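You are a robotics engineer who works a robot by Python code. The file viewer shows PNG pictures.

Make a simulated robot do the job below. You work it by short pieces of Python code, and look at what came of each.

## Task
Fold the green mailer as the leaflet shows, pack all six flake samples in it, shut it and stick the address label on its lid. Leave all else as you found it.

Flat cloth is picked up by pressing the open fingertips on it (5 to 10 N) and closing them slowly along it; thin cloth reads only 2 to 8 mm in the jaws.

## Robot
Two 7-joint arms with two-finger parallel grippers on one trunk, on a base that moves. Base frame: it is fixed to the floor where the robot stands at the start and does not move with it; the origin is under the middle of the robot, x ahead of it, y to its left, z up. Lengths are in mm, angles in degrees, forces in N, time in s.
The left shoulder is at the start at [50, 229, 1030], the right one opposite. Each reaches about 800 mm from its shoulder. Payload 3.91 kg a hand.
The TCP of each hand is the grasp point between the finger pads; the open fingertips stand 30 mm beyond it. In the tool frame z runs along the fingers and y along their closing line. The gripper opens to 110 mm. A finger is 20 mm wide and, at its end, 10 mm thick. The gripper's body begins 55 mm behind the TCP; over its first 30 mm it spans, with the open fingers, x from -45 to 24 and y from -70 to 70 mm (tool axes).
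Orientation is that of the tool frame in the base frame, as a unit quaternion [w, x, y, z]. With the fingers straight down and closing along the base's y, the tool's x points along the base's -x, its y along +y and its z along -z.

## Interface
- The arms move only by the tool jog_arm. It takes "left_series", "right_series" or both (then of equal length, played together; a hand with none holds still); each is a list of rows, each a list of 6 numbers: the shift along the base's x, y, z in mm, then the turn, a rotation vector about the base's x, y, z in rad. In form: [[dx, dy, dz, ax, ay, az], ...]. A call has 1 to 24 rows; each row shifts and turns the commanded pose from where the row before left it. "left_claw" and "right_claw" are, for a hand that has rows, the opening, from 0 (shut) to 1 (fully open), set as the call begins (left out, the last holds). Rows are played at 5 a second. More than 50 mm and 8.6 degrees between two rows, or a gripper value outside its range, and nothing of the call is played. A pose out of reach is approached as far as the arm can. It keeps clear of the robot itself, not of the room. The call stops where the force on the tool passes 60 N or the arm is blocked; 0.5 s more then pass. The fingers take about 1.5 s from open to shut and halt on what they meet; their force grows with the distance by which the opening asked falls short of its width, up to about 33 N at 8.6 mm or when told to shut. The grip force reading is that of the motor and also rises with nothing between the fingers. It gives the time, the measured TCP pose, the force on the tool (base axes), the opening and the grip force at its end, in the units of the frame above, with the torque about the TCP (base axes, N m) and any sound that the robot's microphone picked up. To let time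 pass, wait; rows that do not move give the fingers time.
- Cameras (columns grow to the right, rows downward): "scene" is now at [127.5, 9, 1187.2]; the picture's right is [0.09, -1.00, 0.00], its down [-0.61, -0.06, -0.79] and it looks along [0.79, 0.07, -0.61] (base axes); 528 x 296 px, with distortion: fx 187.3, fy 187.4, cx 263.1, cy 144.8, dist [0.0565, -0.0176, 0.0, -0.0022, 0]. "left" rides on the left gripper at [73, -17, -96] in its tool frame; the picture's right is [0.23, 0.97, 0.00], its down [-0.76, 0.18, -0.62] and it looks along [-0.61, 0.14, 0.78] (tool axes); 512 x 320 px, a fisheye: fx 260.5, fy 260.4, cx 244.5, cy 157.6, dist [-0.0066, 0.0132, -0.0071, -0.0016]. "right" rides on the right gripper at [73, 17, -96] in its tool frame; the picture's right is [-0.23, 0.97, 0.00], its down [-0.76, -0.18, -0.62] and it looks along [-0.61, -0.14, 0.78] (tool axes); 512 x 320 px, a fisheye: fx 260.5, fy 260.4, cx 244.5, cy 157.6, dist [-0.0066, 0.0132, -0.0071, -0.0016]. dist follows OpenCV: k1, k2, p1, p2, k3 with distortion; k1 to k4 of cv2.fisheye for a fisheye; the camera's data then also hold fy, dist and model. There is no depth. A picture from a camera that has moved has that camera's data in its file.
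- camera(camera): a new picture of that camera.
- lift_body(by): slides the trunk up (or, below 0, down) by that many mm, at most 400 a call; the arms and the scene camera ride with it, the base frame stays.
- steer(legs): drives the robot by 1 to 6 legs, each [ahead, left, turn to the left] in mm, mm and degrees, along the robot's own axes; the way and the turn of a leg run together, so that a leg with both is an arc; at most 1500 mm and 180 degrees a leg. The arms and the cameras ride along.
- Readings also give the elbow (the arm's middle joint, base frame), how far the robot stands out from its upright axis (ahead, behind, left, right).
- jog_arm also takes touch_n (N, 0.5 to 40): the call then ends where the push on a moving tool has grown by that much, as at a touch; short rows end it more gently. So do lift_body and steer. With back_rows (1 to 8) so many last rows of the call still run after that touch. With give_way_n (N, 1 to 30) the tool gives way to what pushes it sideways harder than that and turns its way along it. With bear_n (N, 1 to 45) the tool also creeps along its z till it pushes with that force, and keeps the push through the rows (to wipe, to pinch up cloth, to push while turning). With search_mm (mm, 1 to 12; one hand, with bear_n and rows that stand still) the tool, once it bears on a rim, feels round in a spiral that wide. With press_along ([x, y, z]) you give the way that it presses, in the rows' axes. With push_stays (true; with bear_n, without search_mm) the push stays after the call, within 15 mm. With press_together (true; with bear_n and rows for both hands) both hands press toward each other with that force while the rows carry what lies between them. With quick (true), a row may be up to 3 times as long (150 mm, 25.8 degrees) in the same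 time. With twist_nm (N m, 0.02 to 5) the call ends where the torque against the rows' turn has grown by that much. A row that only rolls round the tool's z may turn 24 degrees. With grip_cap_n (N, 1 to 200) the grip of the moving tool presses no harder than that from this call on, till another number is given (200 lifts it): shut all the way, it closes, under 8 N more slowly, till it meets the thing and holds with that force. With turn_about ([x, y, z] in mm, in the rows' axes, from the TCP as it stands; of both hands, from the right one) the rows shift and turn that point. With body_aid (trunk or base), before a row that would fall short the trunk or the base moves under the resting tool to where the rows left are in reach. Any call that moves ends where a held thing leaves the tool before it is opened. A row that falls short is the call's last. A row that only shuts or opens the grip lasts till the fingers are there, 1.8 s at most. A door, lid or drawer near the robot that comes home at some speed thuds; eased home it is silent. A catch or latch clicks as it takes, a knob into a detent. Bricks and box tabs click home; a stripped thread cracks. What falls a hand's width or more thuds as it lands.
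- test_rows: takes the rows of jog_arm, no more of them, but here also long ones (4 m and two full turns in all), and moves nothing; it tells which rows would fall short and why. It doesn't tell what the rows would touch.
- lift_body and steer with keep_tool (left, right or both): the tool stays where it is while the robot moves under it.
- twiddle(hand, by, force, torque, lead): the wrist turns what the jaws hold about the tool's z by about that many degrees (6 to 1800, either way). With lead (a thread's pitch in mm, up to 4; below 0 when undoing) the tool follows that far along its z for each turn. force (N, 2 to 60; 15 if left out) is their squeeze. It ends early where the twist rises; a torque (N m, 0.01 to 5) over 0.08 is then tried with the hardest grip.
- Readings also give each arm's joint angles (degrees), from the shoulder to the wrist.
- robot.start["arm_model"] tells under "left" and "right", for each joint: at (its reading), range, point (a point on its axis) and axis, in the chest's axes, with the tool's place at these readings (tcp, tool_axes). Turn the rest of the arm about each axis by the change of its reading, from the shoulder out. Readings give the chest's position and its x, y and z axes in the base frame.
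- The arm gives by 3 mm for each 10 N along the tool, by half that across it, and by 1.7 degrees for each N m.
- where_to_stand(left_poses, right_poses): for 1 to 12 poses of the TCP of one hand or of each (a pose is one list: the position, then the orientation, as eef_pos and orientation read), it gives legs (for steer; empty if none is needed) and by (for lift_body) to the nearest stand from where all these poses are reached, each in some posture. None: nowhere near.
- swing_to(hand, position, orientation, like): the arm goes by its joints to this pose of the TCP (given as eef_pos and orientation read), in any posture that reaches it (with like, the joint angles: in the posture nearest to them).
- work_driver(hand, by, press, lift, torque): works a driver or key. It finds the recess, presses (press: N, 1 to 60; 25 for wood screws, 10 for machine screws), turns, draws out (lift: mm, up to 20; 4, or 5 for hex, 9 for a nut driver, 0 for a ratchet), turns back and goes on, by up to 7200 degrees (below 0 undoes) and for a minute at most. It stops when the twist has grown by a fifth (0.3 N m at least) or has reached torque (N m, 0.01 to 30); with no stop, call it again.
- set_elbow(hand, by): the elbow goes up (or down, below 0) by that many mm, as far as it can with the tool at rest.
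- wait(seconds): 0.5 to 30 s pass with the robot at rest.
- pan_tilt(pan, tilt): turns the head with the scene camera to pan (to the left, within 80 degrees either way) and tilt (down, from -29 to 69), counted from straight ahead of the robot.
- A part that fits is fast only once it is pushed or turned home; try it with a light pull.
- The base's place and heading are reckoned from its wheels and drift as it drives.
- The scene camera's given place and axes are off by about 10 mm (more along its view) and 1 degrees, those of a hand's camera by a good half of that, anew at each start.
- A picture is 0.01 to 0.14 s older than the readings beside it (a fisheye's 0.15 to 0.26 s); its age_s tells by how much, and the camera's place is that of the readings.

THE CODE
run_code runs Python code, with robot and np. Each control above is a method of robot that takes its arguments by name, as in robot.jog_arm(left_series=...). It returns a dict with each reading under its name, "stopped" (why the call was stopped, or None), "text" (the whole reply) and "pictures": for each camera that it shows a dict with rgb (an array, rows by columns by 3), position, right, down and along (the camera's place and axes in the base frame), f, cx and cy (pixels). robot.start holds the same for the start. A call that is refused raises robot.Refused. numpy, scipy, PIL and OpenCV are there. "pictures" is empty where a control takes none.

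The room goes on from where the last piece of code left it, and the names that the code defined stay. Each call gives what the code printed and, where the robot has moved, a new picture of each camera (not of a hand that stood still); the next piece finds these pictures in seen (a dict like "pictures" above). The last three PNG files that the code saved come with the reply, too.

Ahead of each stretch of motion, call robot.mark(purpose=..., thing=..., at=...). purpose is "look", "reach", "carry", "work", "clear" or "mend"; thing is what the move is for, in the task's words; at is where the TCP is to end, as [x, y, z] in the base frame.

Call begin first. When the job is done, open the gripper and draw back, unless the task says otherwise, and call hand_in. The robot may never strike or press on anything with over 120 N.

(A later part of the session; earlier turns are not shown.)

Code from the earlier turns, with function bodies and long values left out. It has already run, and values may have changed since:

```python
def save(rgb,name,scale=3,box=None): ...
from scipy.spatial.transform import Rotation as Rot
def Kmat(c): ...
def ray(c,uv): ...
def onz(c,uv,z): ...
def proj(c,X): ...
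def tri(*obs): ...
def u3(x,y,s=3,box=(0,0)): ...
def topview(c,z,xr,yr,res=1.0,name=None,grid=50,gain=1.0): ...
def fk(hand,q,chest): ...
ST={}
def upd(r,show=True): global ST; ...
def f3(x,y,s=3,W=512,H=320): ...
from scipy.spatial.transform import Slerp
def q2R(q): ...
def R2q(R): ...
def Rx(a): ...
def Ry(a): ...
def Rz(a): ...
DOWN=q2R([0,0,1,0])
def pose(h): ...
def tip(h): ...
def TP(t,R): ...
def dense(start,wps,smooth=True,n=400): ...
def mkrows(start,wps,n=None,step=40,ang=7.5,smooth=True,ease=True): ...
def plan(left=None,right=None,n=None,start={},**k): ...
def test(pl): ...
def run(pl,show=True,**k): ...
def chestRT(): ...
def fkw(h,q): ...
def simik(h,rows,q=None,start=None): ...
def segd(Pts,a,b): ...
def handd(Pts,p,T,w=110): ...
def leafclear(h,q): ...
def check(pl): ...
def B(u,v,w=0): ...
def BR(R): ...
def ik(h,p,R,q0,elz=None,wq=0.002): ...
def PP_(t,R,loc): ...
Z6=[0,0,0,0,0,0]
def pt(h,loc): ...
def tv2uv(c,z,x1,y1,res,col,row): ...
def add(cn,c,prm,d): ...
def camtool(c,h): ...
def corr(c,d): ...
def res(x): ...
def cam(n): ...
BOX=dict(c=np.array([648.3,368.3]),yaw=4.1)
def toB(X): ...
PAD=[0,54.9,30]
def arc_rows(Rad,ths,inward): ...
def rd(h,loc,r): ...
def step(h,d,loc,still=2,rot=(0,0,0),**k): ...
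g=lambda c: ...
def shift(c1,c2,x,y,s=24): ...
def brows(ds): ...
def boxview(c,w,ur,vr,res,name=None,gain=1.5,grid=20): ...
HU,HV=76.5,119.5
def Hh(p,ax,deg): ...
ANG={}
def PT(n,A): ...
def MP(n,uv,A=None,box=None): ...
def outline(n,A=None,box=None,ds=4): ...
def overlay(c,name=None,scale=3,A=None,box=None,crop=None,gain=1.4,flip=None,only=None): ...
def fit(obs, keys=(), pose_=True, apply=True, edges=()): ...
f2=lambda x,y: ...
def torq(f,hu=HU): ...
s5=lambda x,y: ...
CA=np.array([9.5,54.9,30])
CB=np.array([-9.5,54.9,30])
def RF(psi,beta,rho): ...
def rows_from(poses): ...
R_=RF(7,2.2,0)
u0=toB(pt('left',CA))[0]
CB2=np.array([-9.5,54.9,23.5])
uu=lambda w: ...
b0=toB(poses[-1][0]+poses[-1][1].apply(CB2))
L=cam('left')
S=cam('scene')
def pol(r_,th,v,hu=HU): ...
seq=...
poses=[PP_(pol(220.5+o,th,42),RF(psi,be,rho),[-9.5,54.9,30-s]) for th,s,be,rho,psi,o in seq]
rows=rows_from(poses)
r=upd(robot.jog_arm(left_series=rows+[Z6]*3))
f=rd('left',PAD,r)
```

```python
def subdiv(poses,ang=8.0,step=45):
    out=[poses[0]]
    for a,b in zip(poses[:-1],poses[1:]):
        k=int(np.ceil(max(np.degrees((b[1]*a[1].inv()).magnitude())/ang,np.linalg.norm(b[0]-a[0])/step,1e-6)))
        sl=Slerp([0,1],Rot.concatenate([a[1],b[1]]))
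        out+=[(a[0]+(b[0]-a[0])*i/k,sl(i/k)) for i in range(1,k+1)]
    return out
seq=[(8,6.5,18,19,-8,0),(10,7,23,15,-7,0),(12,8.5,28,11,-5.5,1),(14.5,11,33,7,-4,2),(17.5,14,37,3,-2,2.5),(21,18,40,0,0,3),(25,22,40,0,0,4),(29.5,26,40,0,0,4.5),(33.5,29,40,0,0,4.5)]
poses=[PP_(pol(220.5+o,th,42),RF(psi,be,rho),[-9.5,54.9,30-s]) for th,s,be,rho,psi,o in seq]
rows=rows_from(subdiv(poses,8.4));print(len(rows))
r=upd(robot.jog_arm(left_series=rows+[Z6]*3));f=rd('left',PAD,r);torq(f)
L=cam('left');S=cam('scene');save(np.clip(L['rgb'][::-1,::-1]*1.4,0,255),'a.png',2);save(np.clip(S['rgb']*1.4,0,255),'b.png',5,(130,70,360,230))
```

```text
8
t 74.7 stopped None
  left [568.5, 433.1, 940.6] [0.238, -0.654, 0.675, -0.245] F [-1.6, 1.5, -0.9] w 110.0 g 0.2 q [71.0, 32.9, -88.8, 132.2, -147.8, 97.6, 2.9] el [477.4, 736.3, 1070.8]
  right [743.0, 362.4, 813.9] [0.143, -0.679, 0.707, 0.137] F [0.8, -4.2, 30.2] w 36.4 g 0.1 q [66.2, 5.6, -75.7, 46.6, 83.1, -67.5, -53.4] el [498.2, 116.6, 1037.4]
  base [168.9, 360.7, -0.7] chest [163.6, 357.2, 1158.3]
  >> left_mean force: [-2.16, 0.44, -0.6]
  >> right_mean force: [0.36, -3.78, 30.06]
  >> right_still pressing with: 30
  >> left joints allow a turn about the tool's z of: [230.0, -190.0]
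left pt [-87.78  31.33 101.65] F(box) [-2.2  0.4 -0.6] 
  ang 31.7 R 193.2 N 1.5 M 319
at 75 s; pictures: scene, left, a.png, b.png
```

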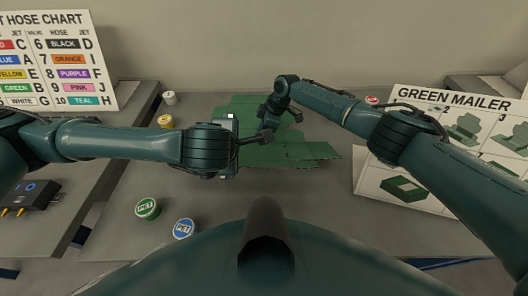

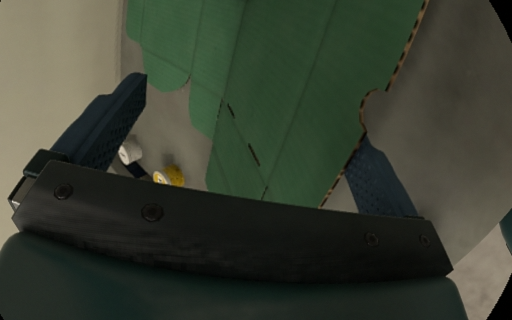

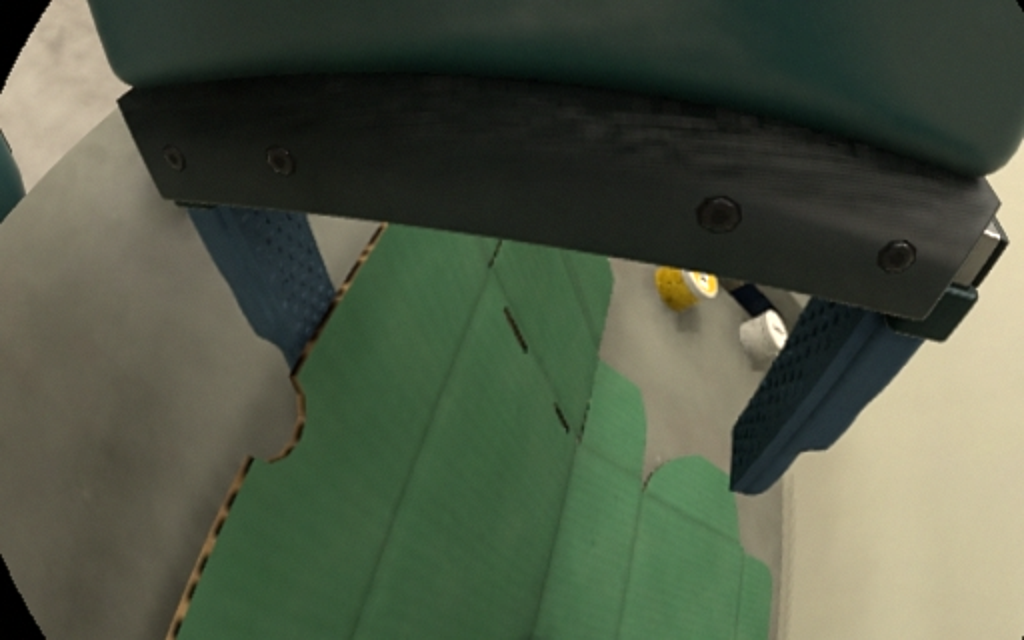

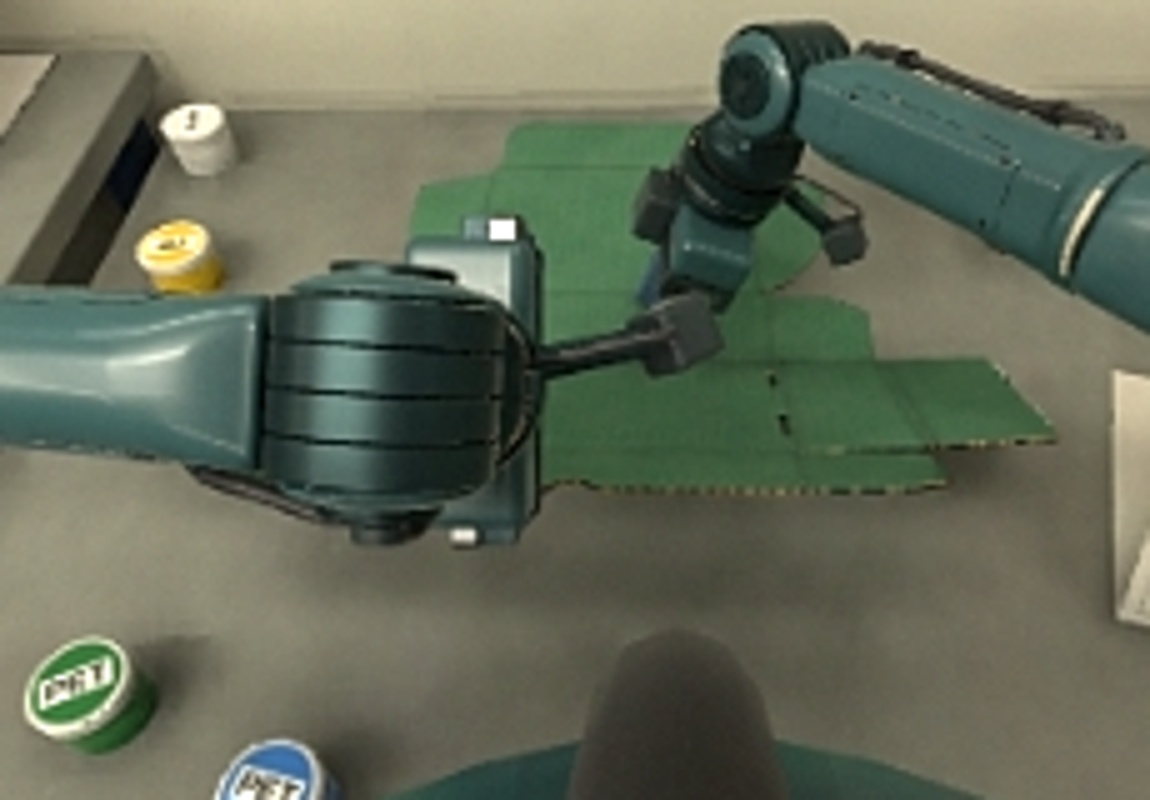

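```python
R_=RF(0,41,0)
pl=plan(left=[TP(pol(177,49,31),R_)],n=3,ease=False)
r=upd(robot.jog_arm(left_series=pl['left_series']+[Z6]*7,left_claw=0.0));f=rd('left',[0,0,30],r);print(ST['left_torque'])
L=cam('left');S=cam('scene');Rr=cam('right');save(np.clip(L['rgb'][::-1,::-1]*1.4,0,255),'a.png',2);save(np.clip(S['rgb']*1.4,0,255),'b.png',5,(130,70,360,230))
```

```text
t 76.8 stopped None
  left [574.6, 433.6, 941.0] [0.245, -0.651, 0.674, -0.251] F [-1.1, 1.1, 0.2] w 2.4 g 33.0 q [71.0, 33.0, -89.2, 131.5, -149.2, 96.8, 2.6] el [476.4, 732.4, 1070.6]
  right [742.6, 362.0, 814.0] [0.143, -0.679, 0.707, 0.137] F [1.2, -3.9, 30.5] w 36.4 g 0.2 q [66.2, 5.6, -75.6, 46.5, 83.2, -67.6, -53.4] el [498.2, 116.6, 1037.4]
  base [168.8, 360.7, -0.6] chest [163.7, 357.3, 1158.3]
  >> left_mean force: [-2.07, 0.51, -0.2]
  >> right_mean force: [1.3, -3.44, 30.11]
  >> right_still pressing with: 30
  >> left joints allow a turn about the tool's z of: [230.0, -190.0]
left pt [-39.18  31.98 137.67] F(box) [-2.1  0.4 -0.2] 
[0.03, 0.1, 0.02]
at 77 s; pictures: scene, left, a.png, b.png
```

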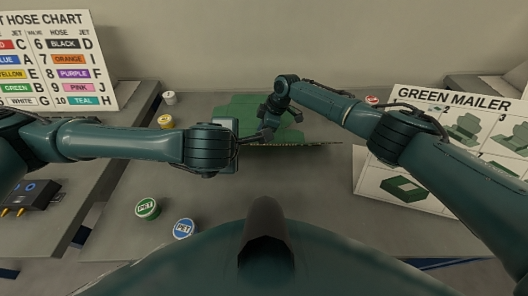

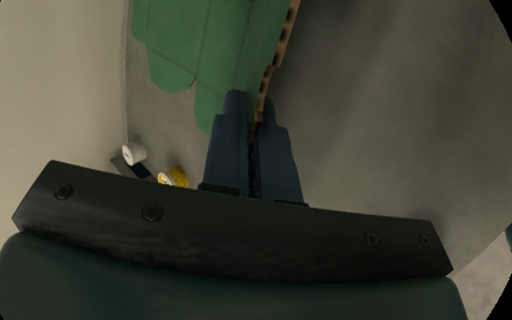

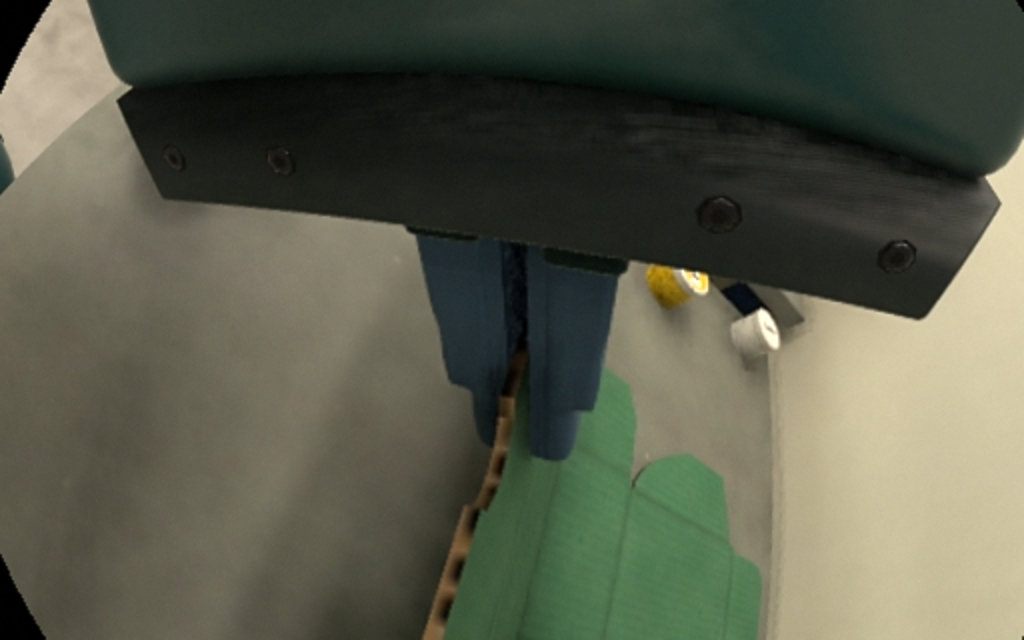

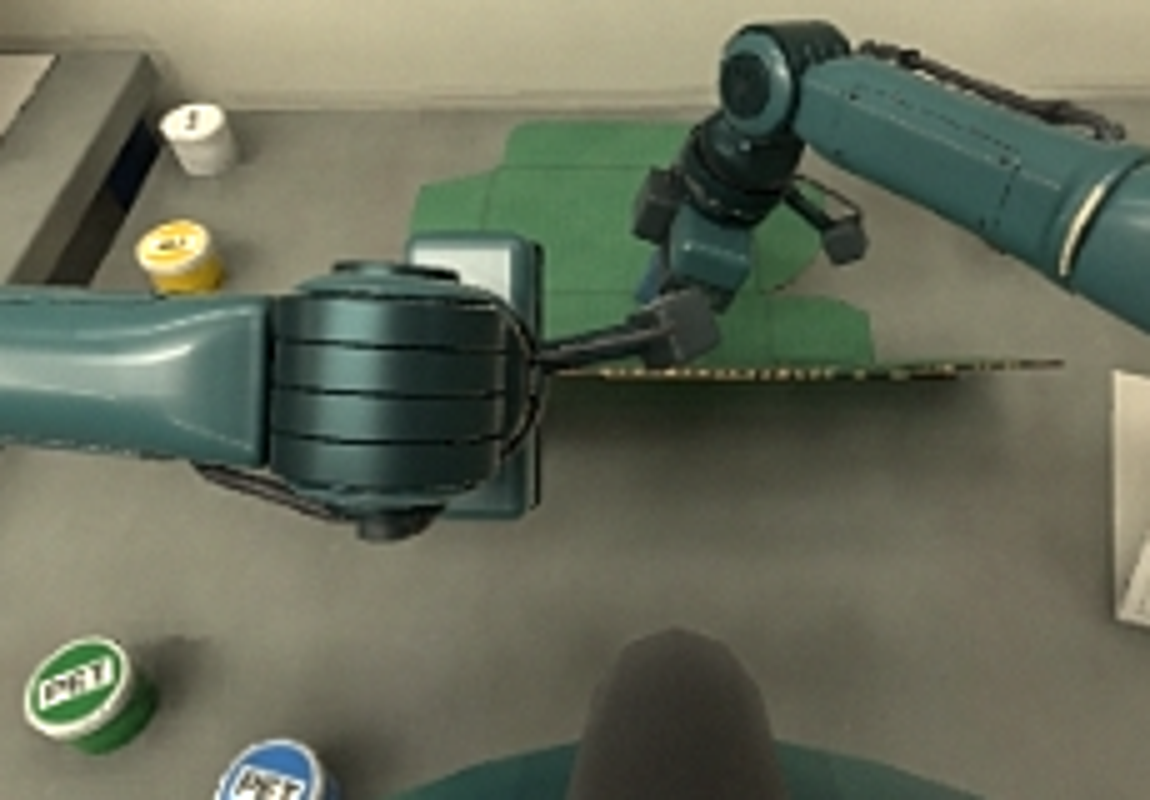

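```python
def bpose(th,wall,v=31.5,d=24.0,box=None):
    # floor tilted by th about the back crease, front wall at the absolute angle `wall`; fingertips d from the front crease
    u=HU-153*np.cos(np.radians(th))-d*np.cos(np.radians(wall));w=1.5+153*np.sin(np.radians(th))+d*np.sin(np.radians(wall))
    return TP(B(u,v,w),RF(0,90-wall,0))
def Mback(r):
    f=Rz(-BOX['yaw']).apply(r['left_mean force']);p=toB(pose('left')[0]);ty=ST['left_torque'][1]
    print('  F',f.round(2),'ty',ty,'M about back crease',round(-(f[0]*p[2]-f[2]*(p[0]-HU))-1000*ty))
Mback(r)
robot.mark(purpose="work",thing="green mailer (crease the back wall, then fold the front wall)",at=bpose(0,90)[0].round().tolist())
poses=[bpose(a,a) for a in (49,53,57,58)]
r=upd(robot.jog_arm(left_series=rows_from(poses)+[Z6]*3),False);Mback(r)
poses=[bpose(a,a) for a in (58,55,49,43,38)]
r=upd(robot.jog_arm(left_series=rows_from(poses)+[Z6]*4),False);Mback(r)
```

```text
F [-2.08  0.45 -0.2 ] ty 0.1 M about back crease 261
  F [-2.51 -1.92 -0.32] ty 0.14 M about back crease 343
  F [-4.85  2.13  2.52] ty 0.03 M about back crease 178
at 80 s; pictures: scene, left
```

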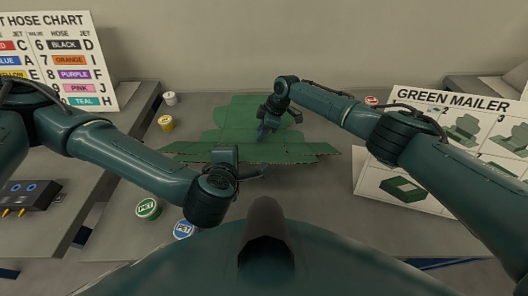

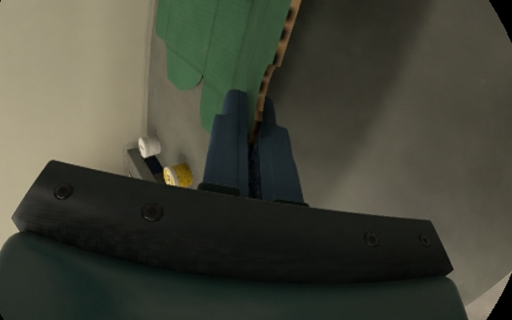

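```python
print(ST['left_joint angles'],ST['left_elbow'])
poses=[bpose(a,b) for a,b in ((38,38),(35,41),(31,46),(27,51),(25,54))]
r=upd(robot.jog_arm(left_series=rows_from(poses)+[Z6]*6));Mback(r)
```

```text
[81.8, 26.9, -116.4, 135.3, -164.6, 97.6, 25.9] [503.0, 708.9, 1109.8]
t 82.0 stopped None
  left [539.3, 434.4, 893.5] [0.221, -0.659, 0.681, -0.228] F [-1.5, -1.1, 3.1] w 2.5 g 33.2 q [83.8, 29.5, -111.1, 133.1, -146.3, 88.4, 20.6] el [495.5, 721.7, 1116.7]
  right [742.1, 362.1, 813.9] [0.143, -0.681, 0.705, 0.137] F [-0.1, -3.3, 29.8] w 36.4 g 0.1 q [66.2, 5.7, -75.7, 46.7, 83.1, -67.5, -53.4] el [502.0, 115.6, 1035.9]
  base [168.8, 360.7, -0.7] chest [164.6, 356.8, 1158.5]
  >> left_mean force: [-1.96, -1.82, 3.32]
  >> right_mean force: [0.25, -3.22, 29.6]
  >> right_still pressing with: 30
  >> left joints allow a turn about the tool's z of: [230.0, -180.0]
  F [-1.9  -1.88  3.32] ty -0.32 M about back crease -32
at 82 s; pictures: scene, left
```

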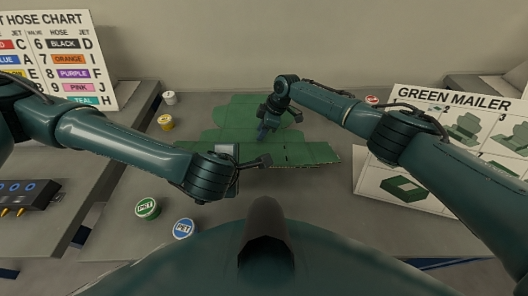

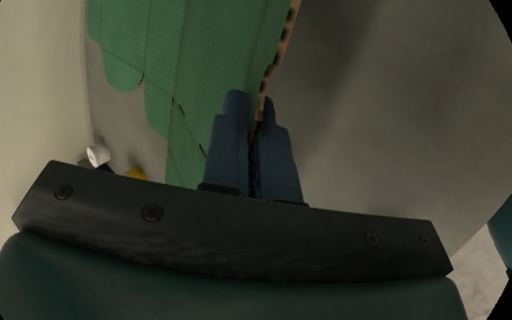

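```python
old=dict(BOX);newc=np.array([584.,410.]);newyaw=0.
def bp(th,wall,s,dz=0):
    BOX['c']=old['c']+(newc-old['c'])*s;BOX['yaw']=old['yaw']+(newyaw-old['yaw'])*s
    p,R=bpose(th,wall,d=25.5);return (p+[0,0,dz],R)
seq=[(25,54,0,0),(25,54,0,0),(24.5,55,0,0),(22,59,0,0),(17,65,.05,0),(12,71,.15,.5),(7,78,.3,1),(3,85,.5,1.5),(0,92,.7,2),(0,99,.87,2),(0,106,.97,2),(0,112,1,2),(0,117,1,2),(0,120,1,2)]
poses=[bp(*s) for s in seq]
lrows=rows_from(poses)
RHH=Ry(-25)*Rz(15)*DOWN
p0,R0_=pose('right')
start=(p0+np.array([0,0,-7.]),R0_)
pr=plan(right=[(p0+[-4,-12,50],R0_),TP([680,270,900],Ry(-8)*Rx(12)*Rz(65)*DOWN),TP([600,215,905],RHH)],n=len(lrows),start={'right':start})
pl={'left_series':lrows,**pr};check(pl)
print(np.abs(np.array(pr['right_series'])[:,:3]).max(),np.degrees(np.linalg.norm(np.array(pr['right_series'])[:,3:],axis=1)).round(1))
```

```text
left q_end [  76.   25. -101.   89.  -76.   86.  -28.] maxerr 0.0 elbow [ 497.  698. 1089.] leaflet clear (arm,hand) [317 257]
right q_end [ 69.  44. -77. 126.  52. -92.  63.] maxerr 0.0 elbow [ 434.  -75. 1078.] leaflet clear (arm,hand) [56 59]
13 rows: every row is in reach
38.00916751815441 [0.  0.2 7.2 6.3 7.1 7.2 7.4 7.4 7.4 7.4 7.4 7.4 3.7]
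at 82 s; pictures: scene
```

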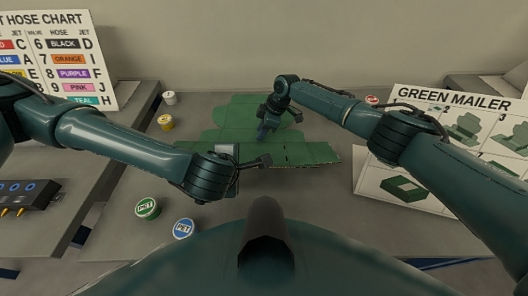

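```python
robot.mark(purpose="work",thing="green mailer (fold the front wall up)",at=poses[-1][0].round().tolist())
r=upd(robot.jog_arm(left_series=pl['left_series']+[Z6]*2,right_series=pl['right_series']+[Z6]*2))
def Mfront(r):
    f=Rz(-BOX['yaw']).apply(r['left_mean force']);p=toB(pose('left')[0]);ty=ST['left_torque'][1]
    print('  F',f.round(2),'ty',ty,'M about front crease',round(-(f[0]*p[2]-f[2]*(p[0]+HU))-1000*ty))
Mfront(r)
L=cam('left');S=cam('scene');Rr=cam('right')
ANG.update(front=120,back=28)
overlay(S,'a.png',6,crop=(130,70,360,230));overlay(Rr,'b.png',2);overlay(L,'c.png',2);
```

```text
t 85.8 stopped None
  left [537.7, 442.7, 831.5] [-0.18, -0.683, 0.685, 0.181] F [0.4, 0.1, 2.1] w 2.8 g 33.1 q [75.0, 25.3, -99.3, 88.3, -76.6, 87.3, -28.0] el [500.8, 701.6, 1084.1]
  right [585.8, 214.7, 921.7] [0.21, -0.127, 0.969, -0.026] F [1.0, -0.3, 0.2] w 36.6 g 0.0 q [64.2, 44.0, -76.0, 126.5, 48.9, -91.8, 61.7] el [428.3, -76.1, 1064.3]
  base [168.9, 360.7, -0.7] chest [167.1, 357.9, 1161.4]
  >> left_mean force: [0.08, 0.18, 1.5]
  >> right_mean force: [-0.08, 0.05, -0.04]
  >> left joints allow a turn about the tool's z of: [140.0, -220.0]
  >> right joints allow a turn about the tool's z of: [140.0, -260.0]
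  F [0.08 0.18 1.5 ] ty -0.18 M about front crease 221
at 86 s; pictures: scene, right, left, a.png, b.png, c.png
```

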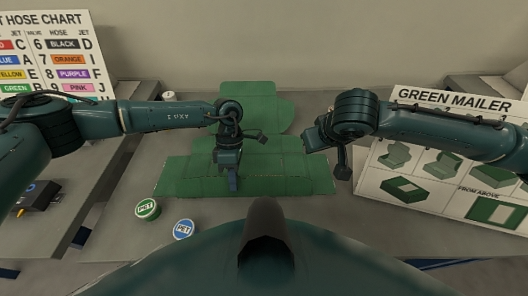

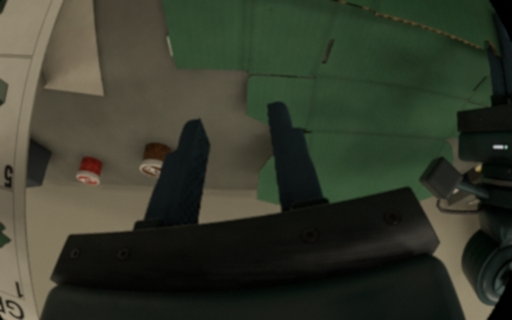

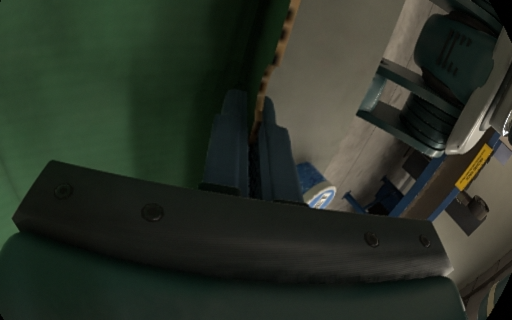

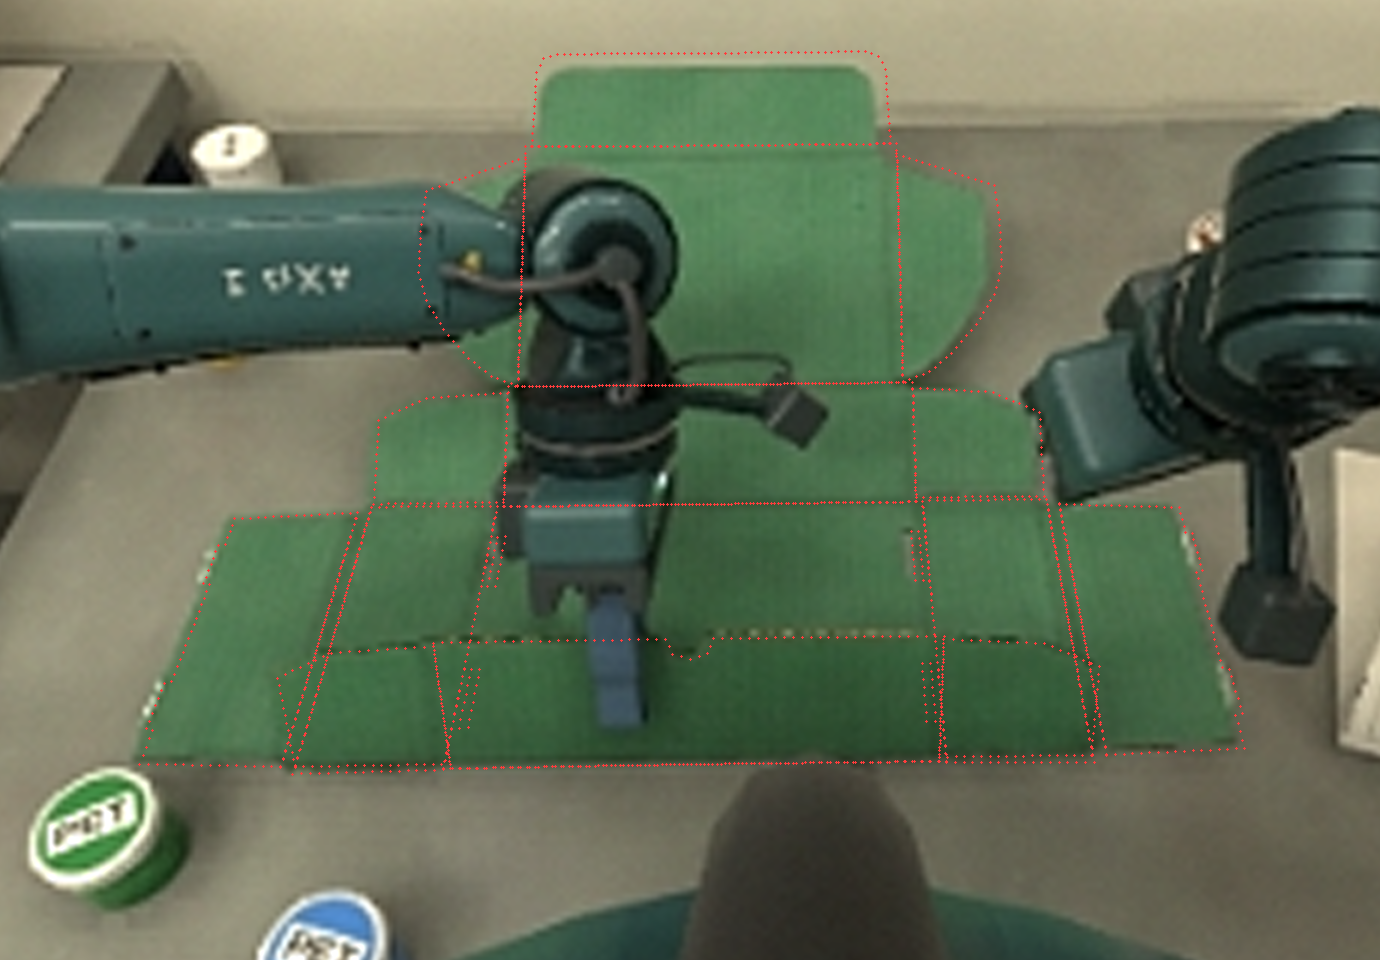

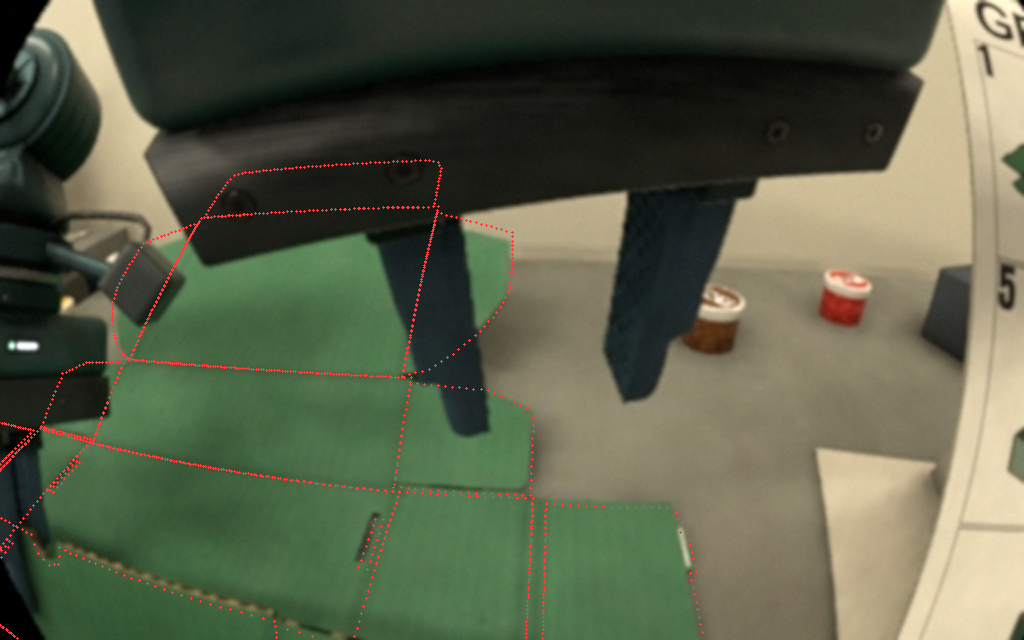

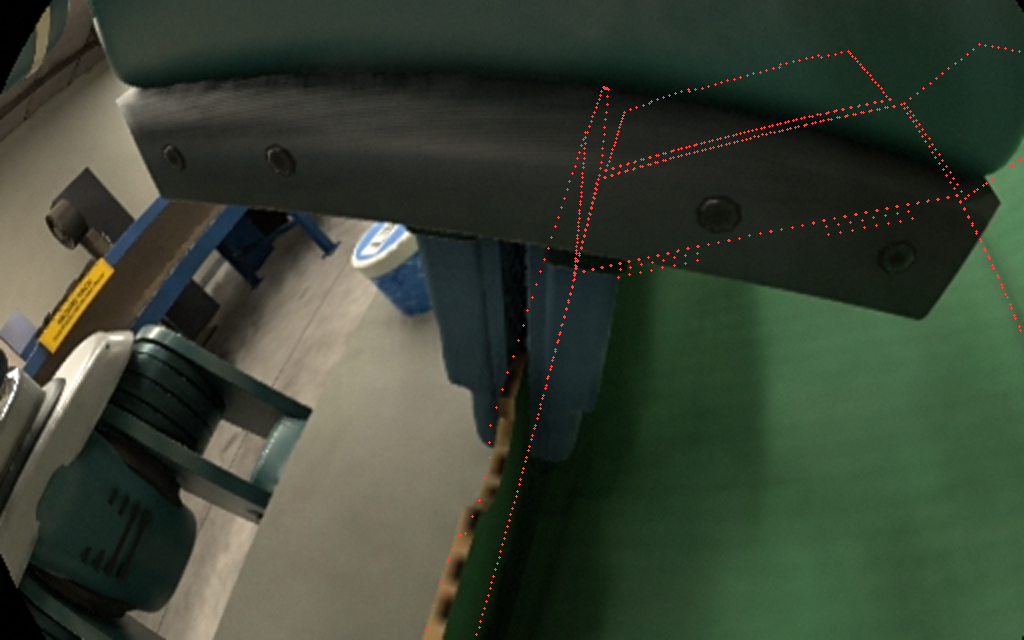

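```python
poses=[bp(0,a,1,2) for a in (120,116,109,102,95,90)]
r=upd(robot.jog_arm(left_series=rows_from(poses)+[Z6]*6),False);Mfront(r)
t=[robot.wait(seconds=0.5)['left_torque'][1] for i in range(2)];print(t,ST['left_gripper_width'])
```

```text
F [-0.23  0.12  0.53] ty -0.07 M about front crease 84
[-0.08, -0.06] 2.8
at 89 s; pictures: scene, left
```

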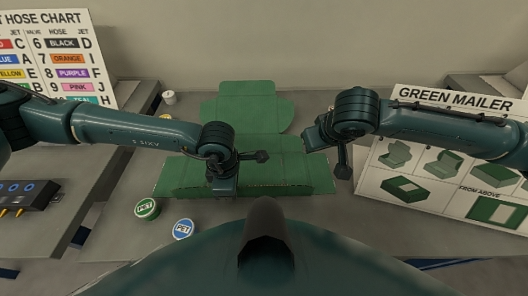

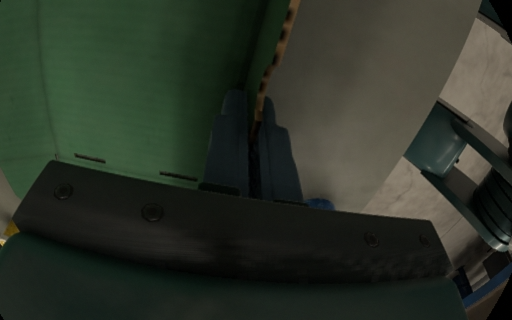

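```python
old=dict(c=BOX['c'].copy(),yaw=BOX['yaw']);newc=np.array([592.,455.]);newyaw=0.
seq=[(90,0),(94,.05),(101,.2),(109,.42),(117,.65),(125,.85),(132,.97),(137,1),(140,1),(140,1),(136,1),(128,1),(120,1),(112,1),(104,1),(96,1),(90,1)]
poses=[bp(0,a,s,2) for a,s in seq];rows=rows_from(poses);check({'left_series':rows})
robot.mark(purpose="work",thing="green mailer (overfold the front wall so that it stays up)",at=poses[-1][0].round().tolist())
r=upd(robot.jog_arm(left_series=rows+[Z6]*6));Mfront(r)
t=[robot.wait(seconds=0.5)['left_torque'][1] for i in range(2)];print(t)
```

```text
left q_end [  83.   40. -109.  120. -107.   73.   -6.] maxerr 0.0 elbow [ 467.  770. 1120.] leaflet clear (arm,hand) [333 262]
16 rows: every row is in reach
t 93.6 stopped None
  left [517.1, 488.0, 838.7] [0.0, -0.706, 0.708, -0.001] F [0.9, 1.6, 5.5] w 2.8 g 32.9 q [82.6, 40.2, -107.8, 120.2, -106.9, 73.7, -6.3] el [466.6, 769.9, 1120.3]
  right [585.8, 214.8, 921.7] [0.21, -0.127, 0.969, -0.026] F [-0.5, 0.0, 0.3] w 36.6 g 0.1 q [65.9, 44.2, -76.9, 126.7, 49.9, -91.5, 62.3] el [431.9, -77.8, 1066.9]
  base [168.8, 360.7, -0.6] chest [165.7, 358.3, 1156.8]
  >> left_mean force: [1.0, 1.45, 5.33]
  >> right_mean force: [-0.13, 0.35, -0.28]
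  >> left joints allow a turn about the tool's z of: [170.0, -180.0]
  F [1.   1.45 5.33] ty -0.08 M about front crease 31
[-0.1, -0.07]
at 95 s; pictures: scene, left
```

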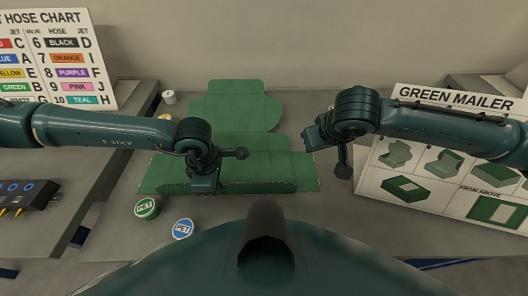

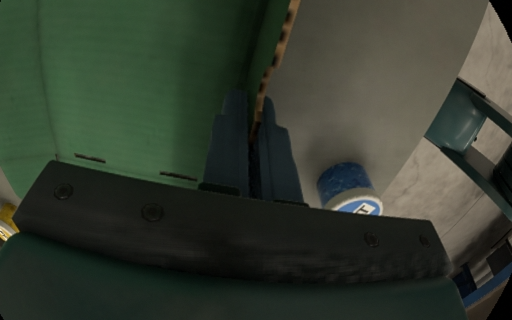

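```python
robot.mark(purpose="clear",thing="green mailer (front wall)",at=(pose('left')[0]+[0,0,4]).round().tolist())
r=upd(robot.jog_arm(left_series=[[0,0,2,0,0,0]]*2+[Z6]*3,left_claw=0.55),False)
L=cam('left');S=cam('scene');Rr=cam('right')
ANG.update(front=88,back=24)
overlay(S,'a.png',6,crop=(120,70,350,230));overlay(Rr,'b.png',2);overlay(L,'c.png',3);
```

```text
at 96 s; pictures: scene, left, a.png, b.png, c.png
```

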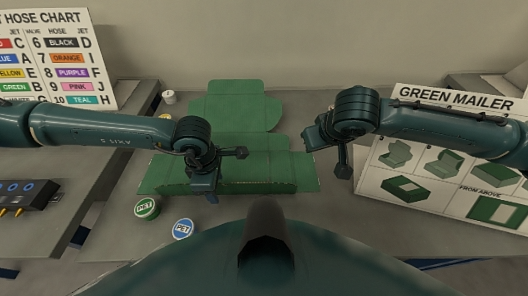

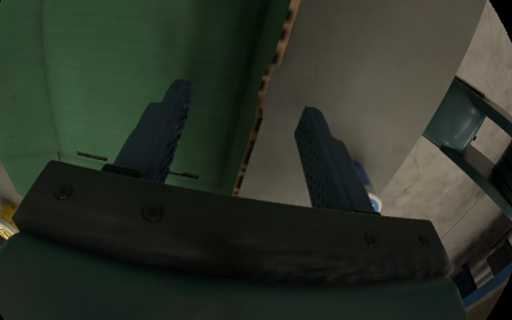

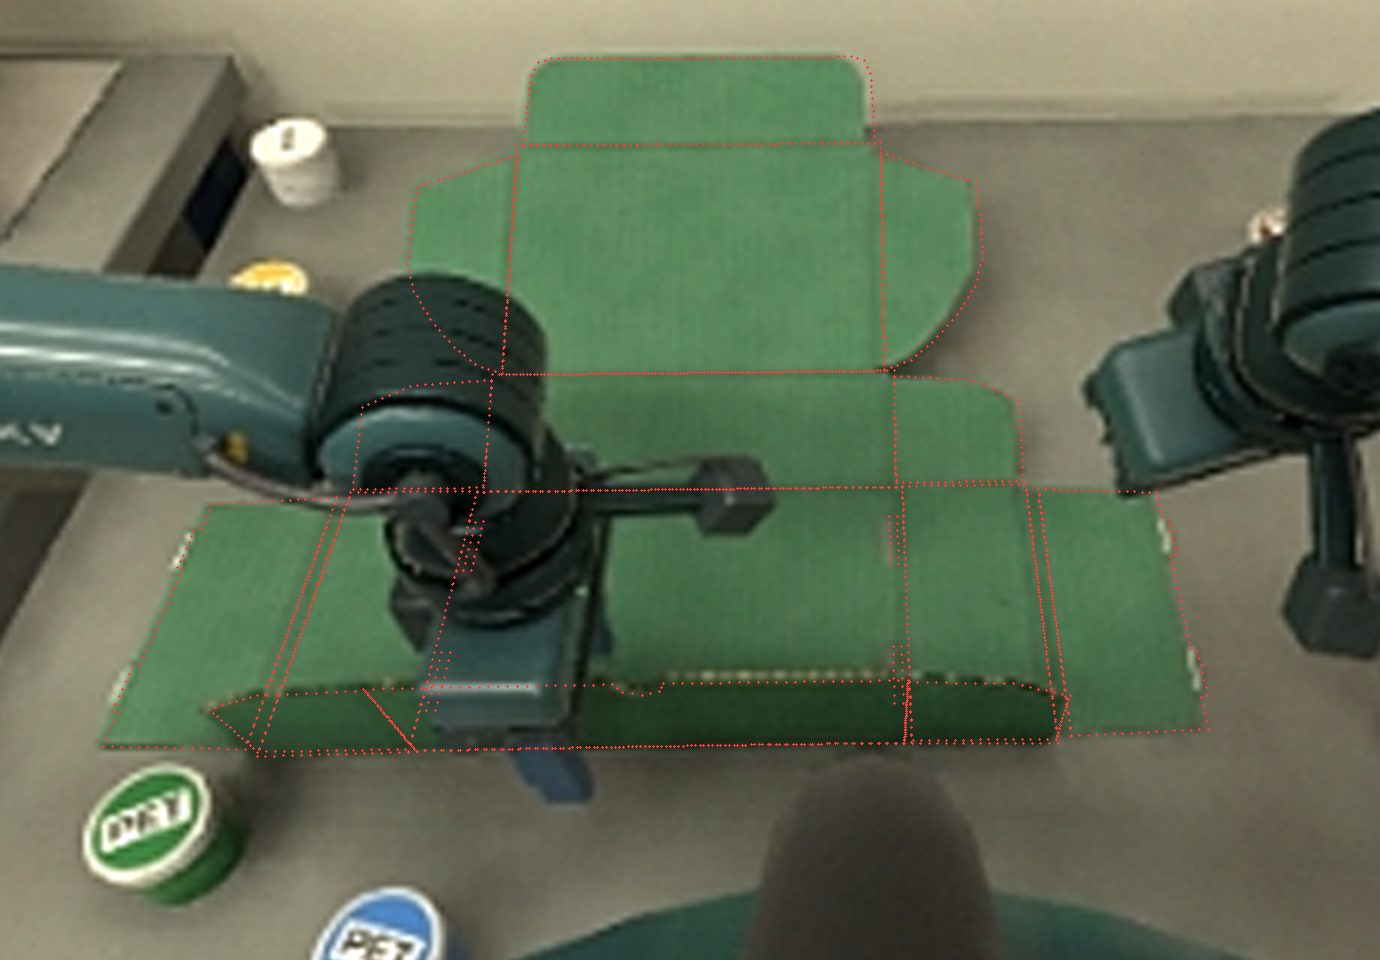

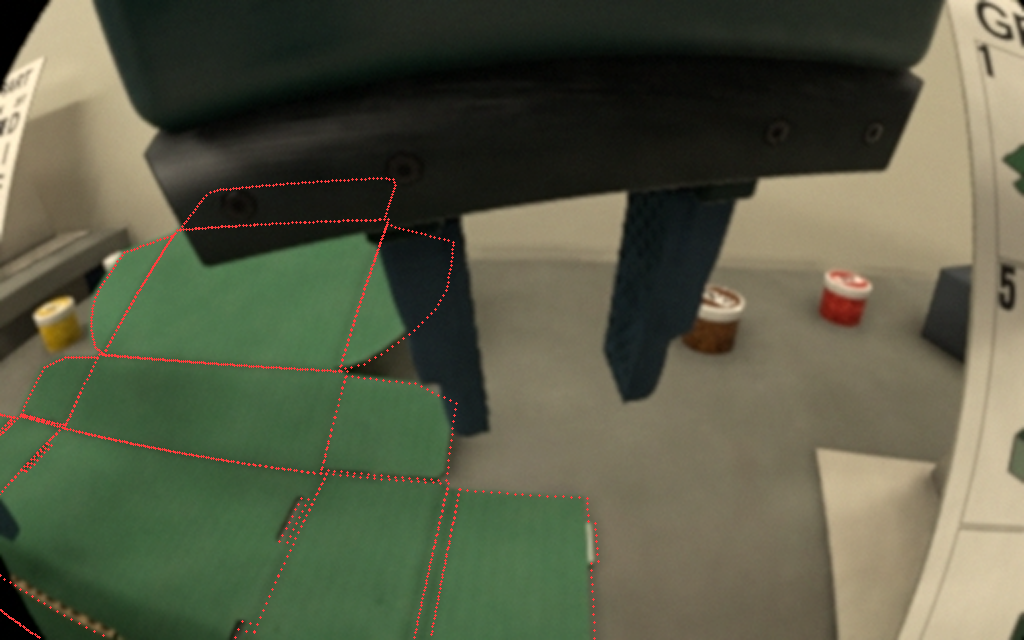

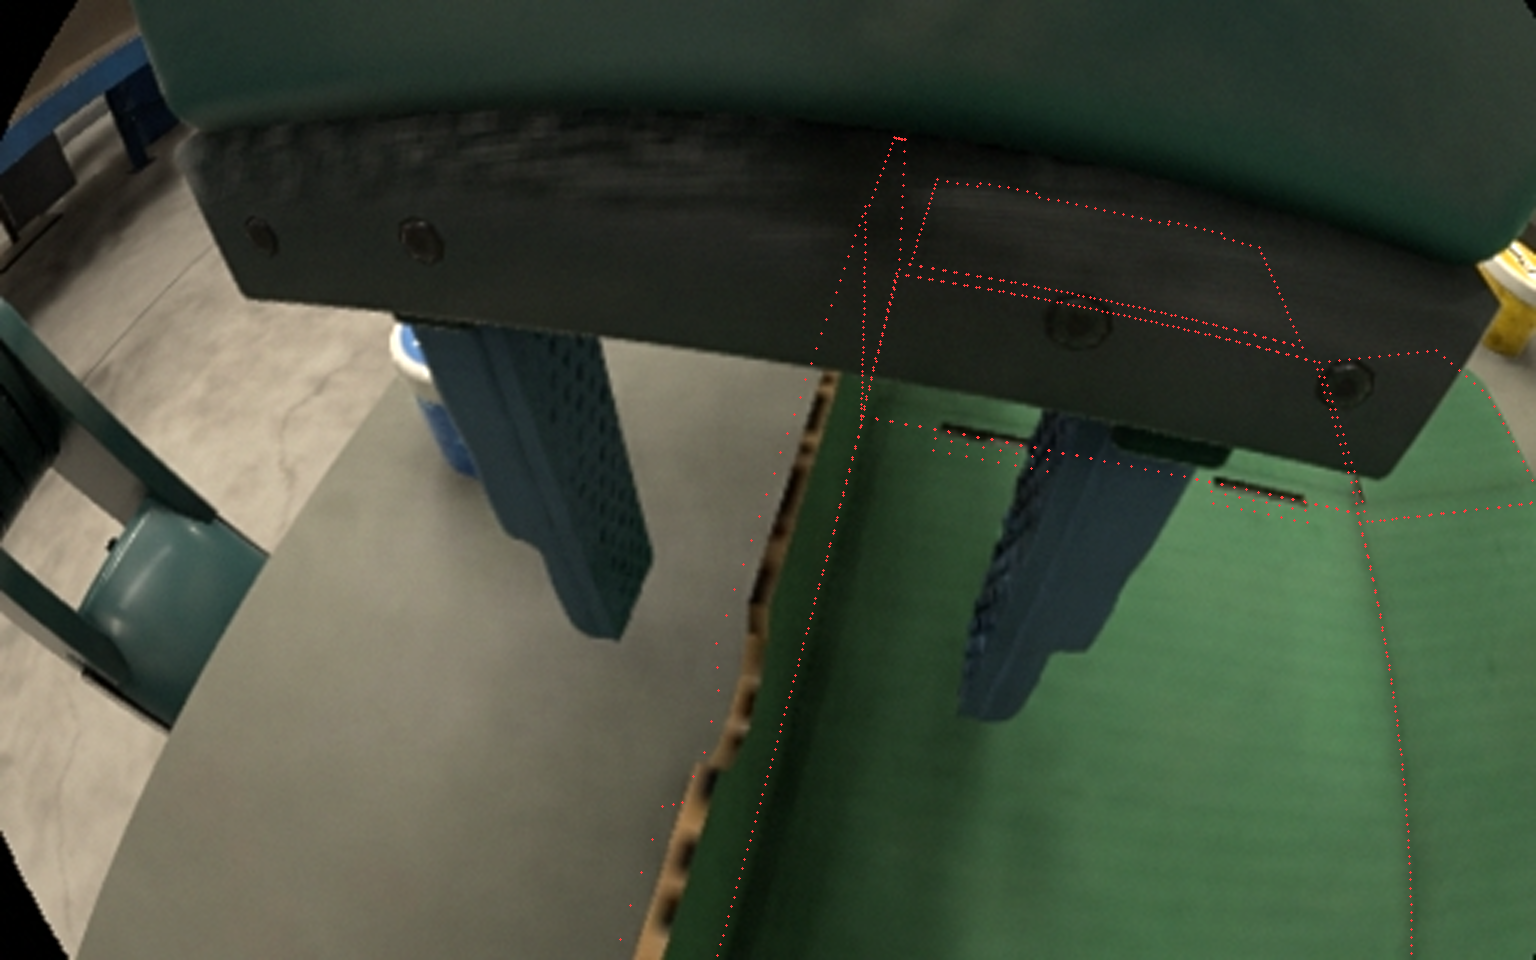

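```python
ZT=780.7
def MP(n,uv,A=None,box=None):
    A=ANG if A is None else A; box=box or BOX
    uv=np.array(uv,float).reshape(-1,2);X=(PT(n,A)@np.c_[uv,np.zeros(len(uv)),np.ones(len(uv))].T).T[:,:3]+[0,0,1.8]
    return np.squeeze(np.r_[box['c'],ZT]+Rz(box['yaw']).apply(X))
s6=lambda x,y,o=(120,70):u3(x,y,6,o)
fit([(L,'base',(40.2,113.9),f3(1260,490)),(L,'base',(-56,113.9),f3(943,427)),(L,'front',(-144.8,11),f3(760,603)),(L,'front',(-144.8,-11),f3(712,767)),(Rr,'base',(40.2,-113.9),f2(289,519)),(Rr,'inR',(70.7,-262),f2(586,498)),
     (S,'inL',(70.7,262),s6(208,504)),(S,'inL',(-70.7,262),s6(103,745)),(S,'inR',(70.7,-262),s6(1150,491)),(S,'dustR',(265,-168),s6(970,182)),(S,'dustL',(265,168),s6(415,187)),(S,'tuck',(352,0),s6(700,57))],keys=['front','back'])
def dustpose(th,fold,s=1,ud=228,d=16,spin=0):
    # fingers in the plane of the dust flap (folded by `fold`), tips d from its crease; closing line across the flap
    A=dict(ANG);A['back']=th;A['lid']=0;A['dustL' if s>0 else 'dustR']=fold
    n='dustL' if s>0 else 'dustR';T=PT(n,A);t=MP(n,(ud,s*(110.5+d)),A)
    Rb=Rz(BOX['yaw'])*Rot.from_matrix(T[:3,:3])
    z=Rz(spin).apply([0,-s,0]);x=Rz(spin).apply([-1.,0,0]) if CAMSIDE<0 else Rz(spin).apply([1.,0,0]);y=np.cross(z,x)
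    return TP(t,Rb*Rot.from_matrix(np.stack([x,y,z],1)))
for CAMSIDE in (-1,1):
  for th,fold,spin in [(24,50,0),(24,50,15),(50,40,0),(90,20,0),(120,20,0),(140,20,0),(90,0,0)]:
    p,R=dustpose(th,fold,spin=spin);q,e=ik('left',p,R,ST['left_joint angles'],1100)
    print(CAMSIDE,th,fold,spin,p.round(0),'z',R.apply([0,0,1]).round(2),'x',R.apply([1,0,0]).round(2),q.round(0),round(e,1),fkw('left',q)[0][[3,5]].round(0).tolist())
```

```text
box [592.2 459.9] -0.6 {'front': np.float64(91.3), 'back': np.float64(23.7)} res [-1.2 -1.2  0.3 -0.4 -0.4 -1.5  0.7 -0.1  1.9  0.3  3.6 -1.  -0.3 -1.
 -1.7 -0.9  0.   0.7  0.4  0.3  0.  -0.5 -0.1  0.1]
-1 24 50 0 [794. 598. 876.] z [ 0.3  -0.65 -0.7 ] x [-0.91  0.01 -0.41] [  55.   42.  -53.   70.  -88.   60. -172.] 40.3 [[424.0, 779.0, 1027.0], [712.0, 693.0, 1027.0]]
-1 24 50 15 [788. 597. 872.] z [ 0.53 -0.63 -0.57] x [-0.8  -0.16 -0.57] [  93.   44. -133.   72. -164.  -23.  -59.] 0.7 [[454.0, 788.0, 1157.0], [687.0, 716.0, 980.0]]
-1 50 40 0 [745. 604. 918.] z [ 0.48 -0.77 -0.41] x [-0.64  0.01 -0.77] [  94.   55. -127.   80. -164.  -32.  -82.] 0.7 [[412.0, 829.0, 1157.0], [653.0, 751.0, 995.0]]
-1 90 20 0 [655. 613. 934.] z [ 0.33 -0.94 -0.  ] x [-0. -0. -1.] [  68.   66. -103.   84. -161.  -57. -130.] 0.0 [[351.0, 862.0, 1100.0], [592.0, 792.0, 934.0]]
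-1 120 20 0 [581. 614. 906.] z [ 0.29 -0.94  0.17] x [ 0.5  -0.01 -0.87] [  69.   67. -120.   88.   32.   71.    2.] 0.0 [[343.0, 865.0, 1100.0], [527.0, 793.0, 873.0]]
-1 140 20 0 [544. 614. 868.] z [ 0.21 -0.94  0.26] x [ 0.77 -0.01 -0.64] [  76.   55. -147.   81.   46.   90.  -33.] 0.0 [[398.0, 832.0, 1097.0], [505.0, 793.0, 818.0]]
-1 90 0 0 [670. 616. 934.] z [-0.01 -1.    0.  ] x [-0. -0. -1.] [  77.   51. -115.   58.   15.   85.   55.] 0.0 [[422.0, 814.0, 1100.0], [673.0, 806.0, 934.0]]
1 24 50 0 [794. 598. 876.] z [ 0.3  -0.65 -0.7 ] x [ 0.91 -0.01  0.41] [ 77.  42. -96.  57. -44.  49. -18.] 0.0 [[456.0, 778.0, 1100.0], [737.0, 721.0, 1009.0]]
1 24 50 15 [788. 597. 872.] z [ 0.53 -0.63 -0.57] x [0.8  0.16 0.57] [  76.   50. -100.   72.  -35.   25.  -24.] 0.0 [[427.0, 809.0, 1100.0], [687.0, 716.0, 981.0]]
1 50 40 0 [745. 604. 918.] z [ 0.48 -0.77 -0.41] x [ 0.64 -0.01  0.77] [ 71.  59. -93.  80. -21.  33. -56.] 0.0 [[386.0, 842.0, 1100.0], [653.0, 751.0, 996.0]]
1 90 20 0 [655. 613. 934.] z [ 0.33 -0.94 -0.  ] x [0. 0. 1.] [  68.   66. -103.   84. -161.  -57.   50.] 0.0 [[351.0, 862.0, 1100.0], [592.0, 792.0, 934.0]]
1 120 20 0 [581. 614. 906.] z [ 0.29 -0.94  0.17] x [-0.5   0.01  0.87] [  69.   67. -119.   88. -148.  -71.    2.] 0.0 [[343.0, 866.0, 1100.0], [527.0, 793.0, 873.0]]
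1 140 20 0 [544. 614. 868.] z [ 0.21 -0.94  0.26] x [-0.77  0.01  0.64] [  77.   55. -147.   81. -134.  -90.  -33.] 0.0 [[398.0, 832.0, 1097.0], [504.0, 793.0, 818.0]]
1 90 0 0 [670. 616. 934.] z [-0.01 -1.    0.  ] x [0. 0. 1.] [  77.   51. -115.   59.   15.   85. -125.] 0.0 [[422.0, 814.0, 1100.0], [673.0, 806.0, 934.0]]
at 96 s; pictures: none, as the robot has not moved
```

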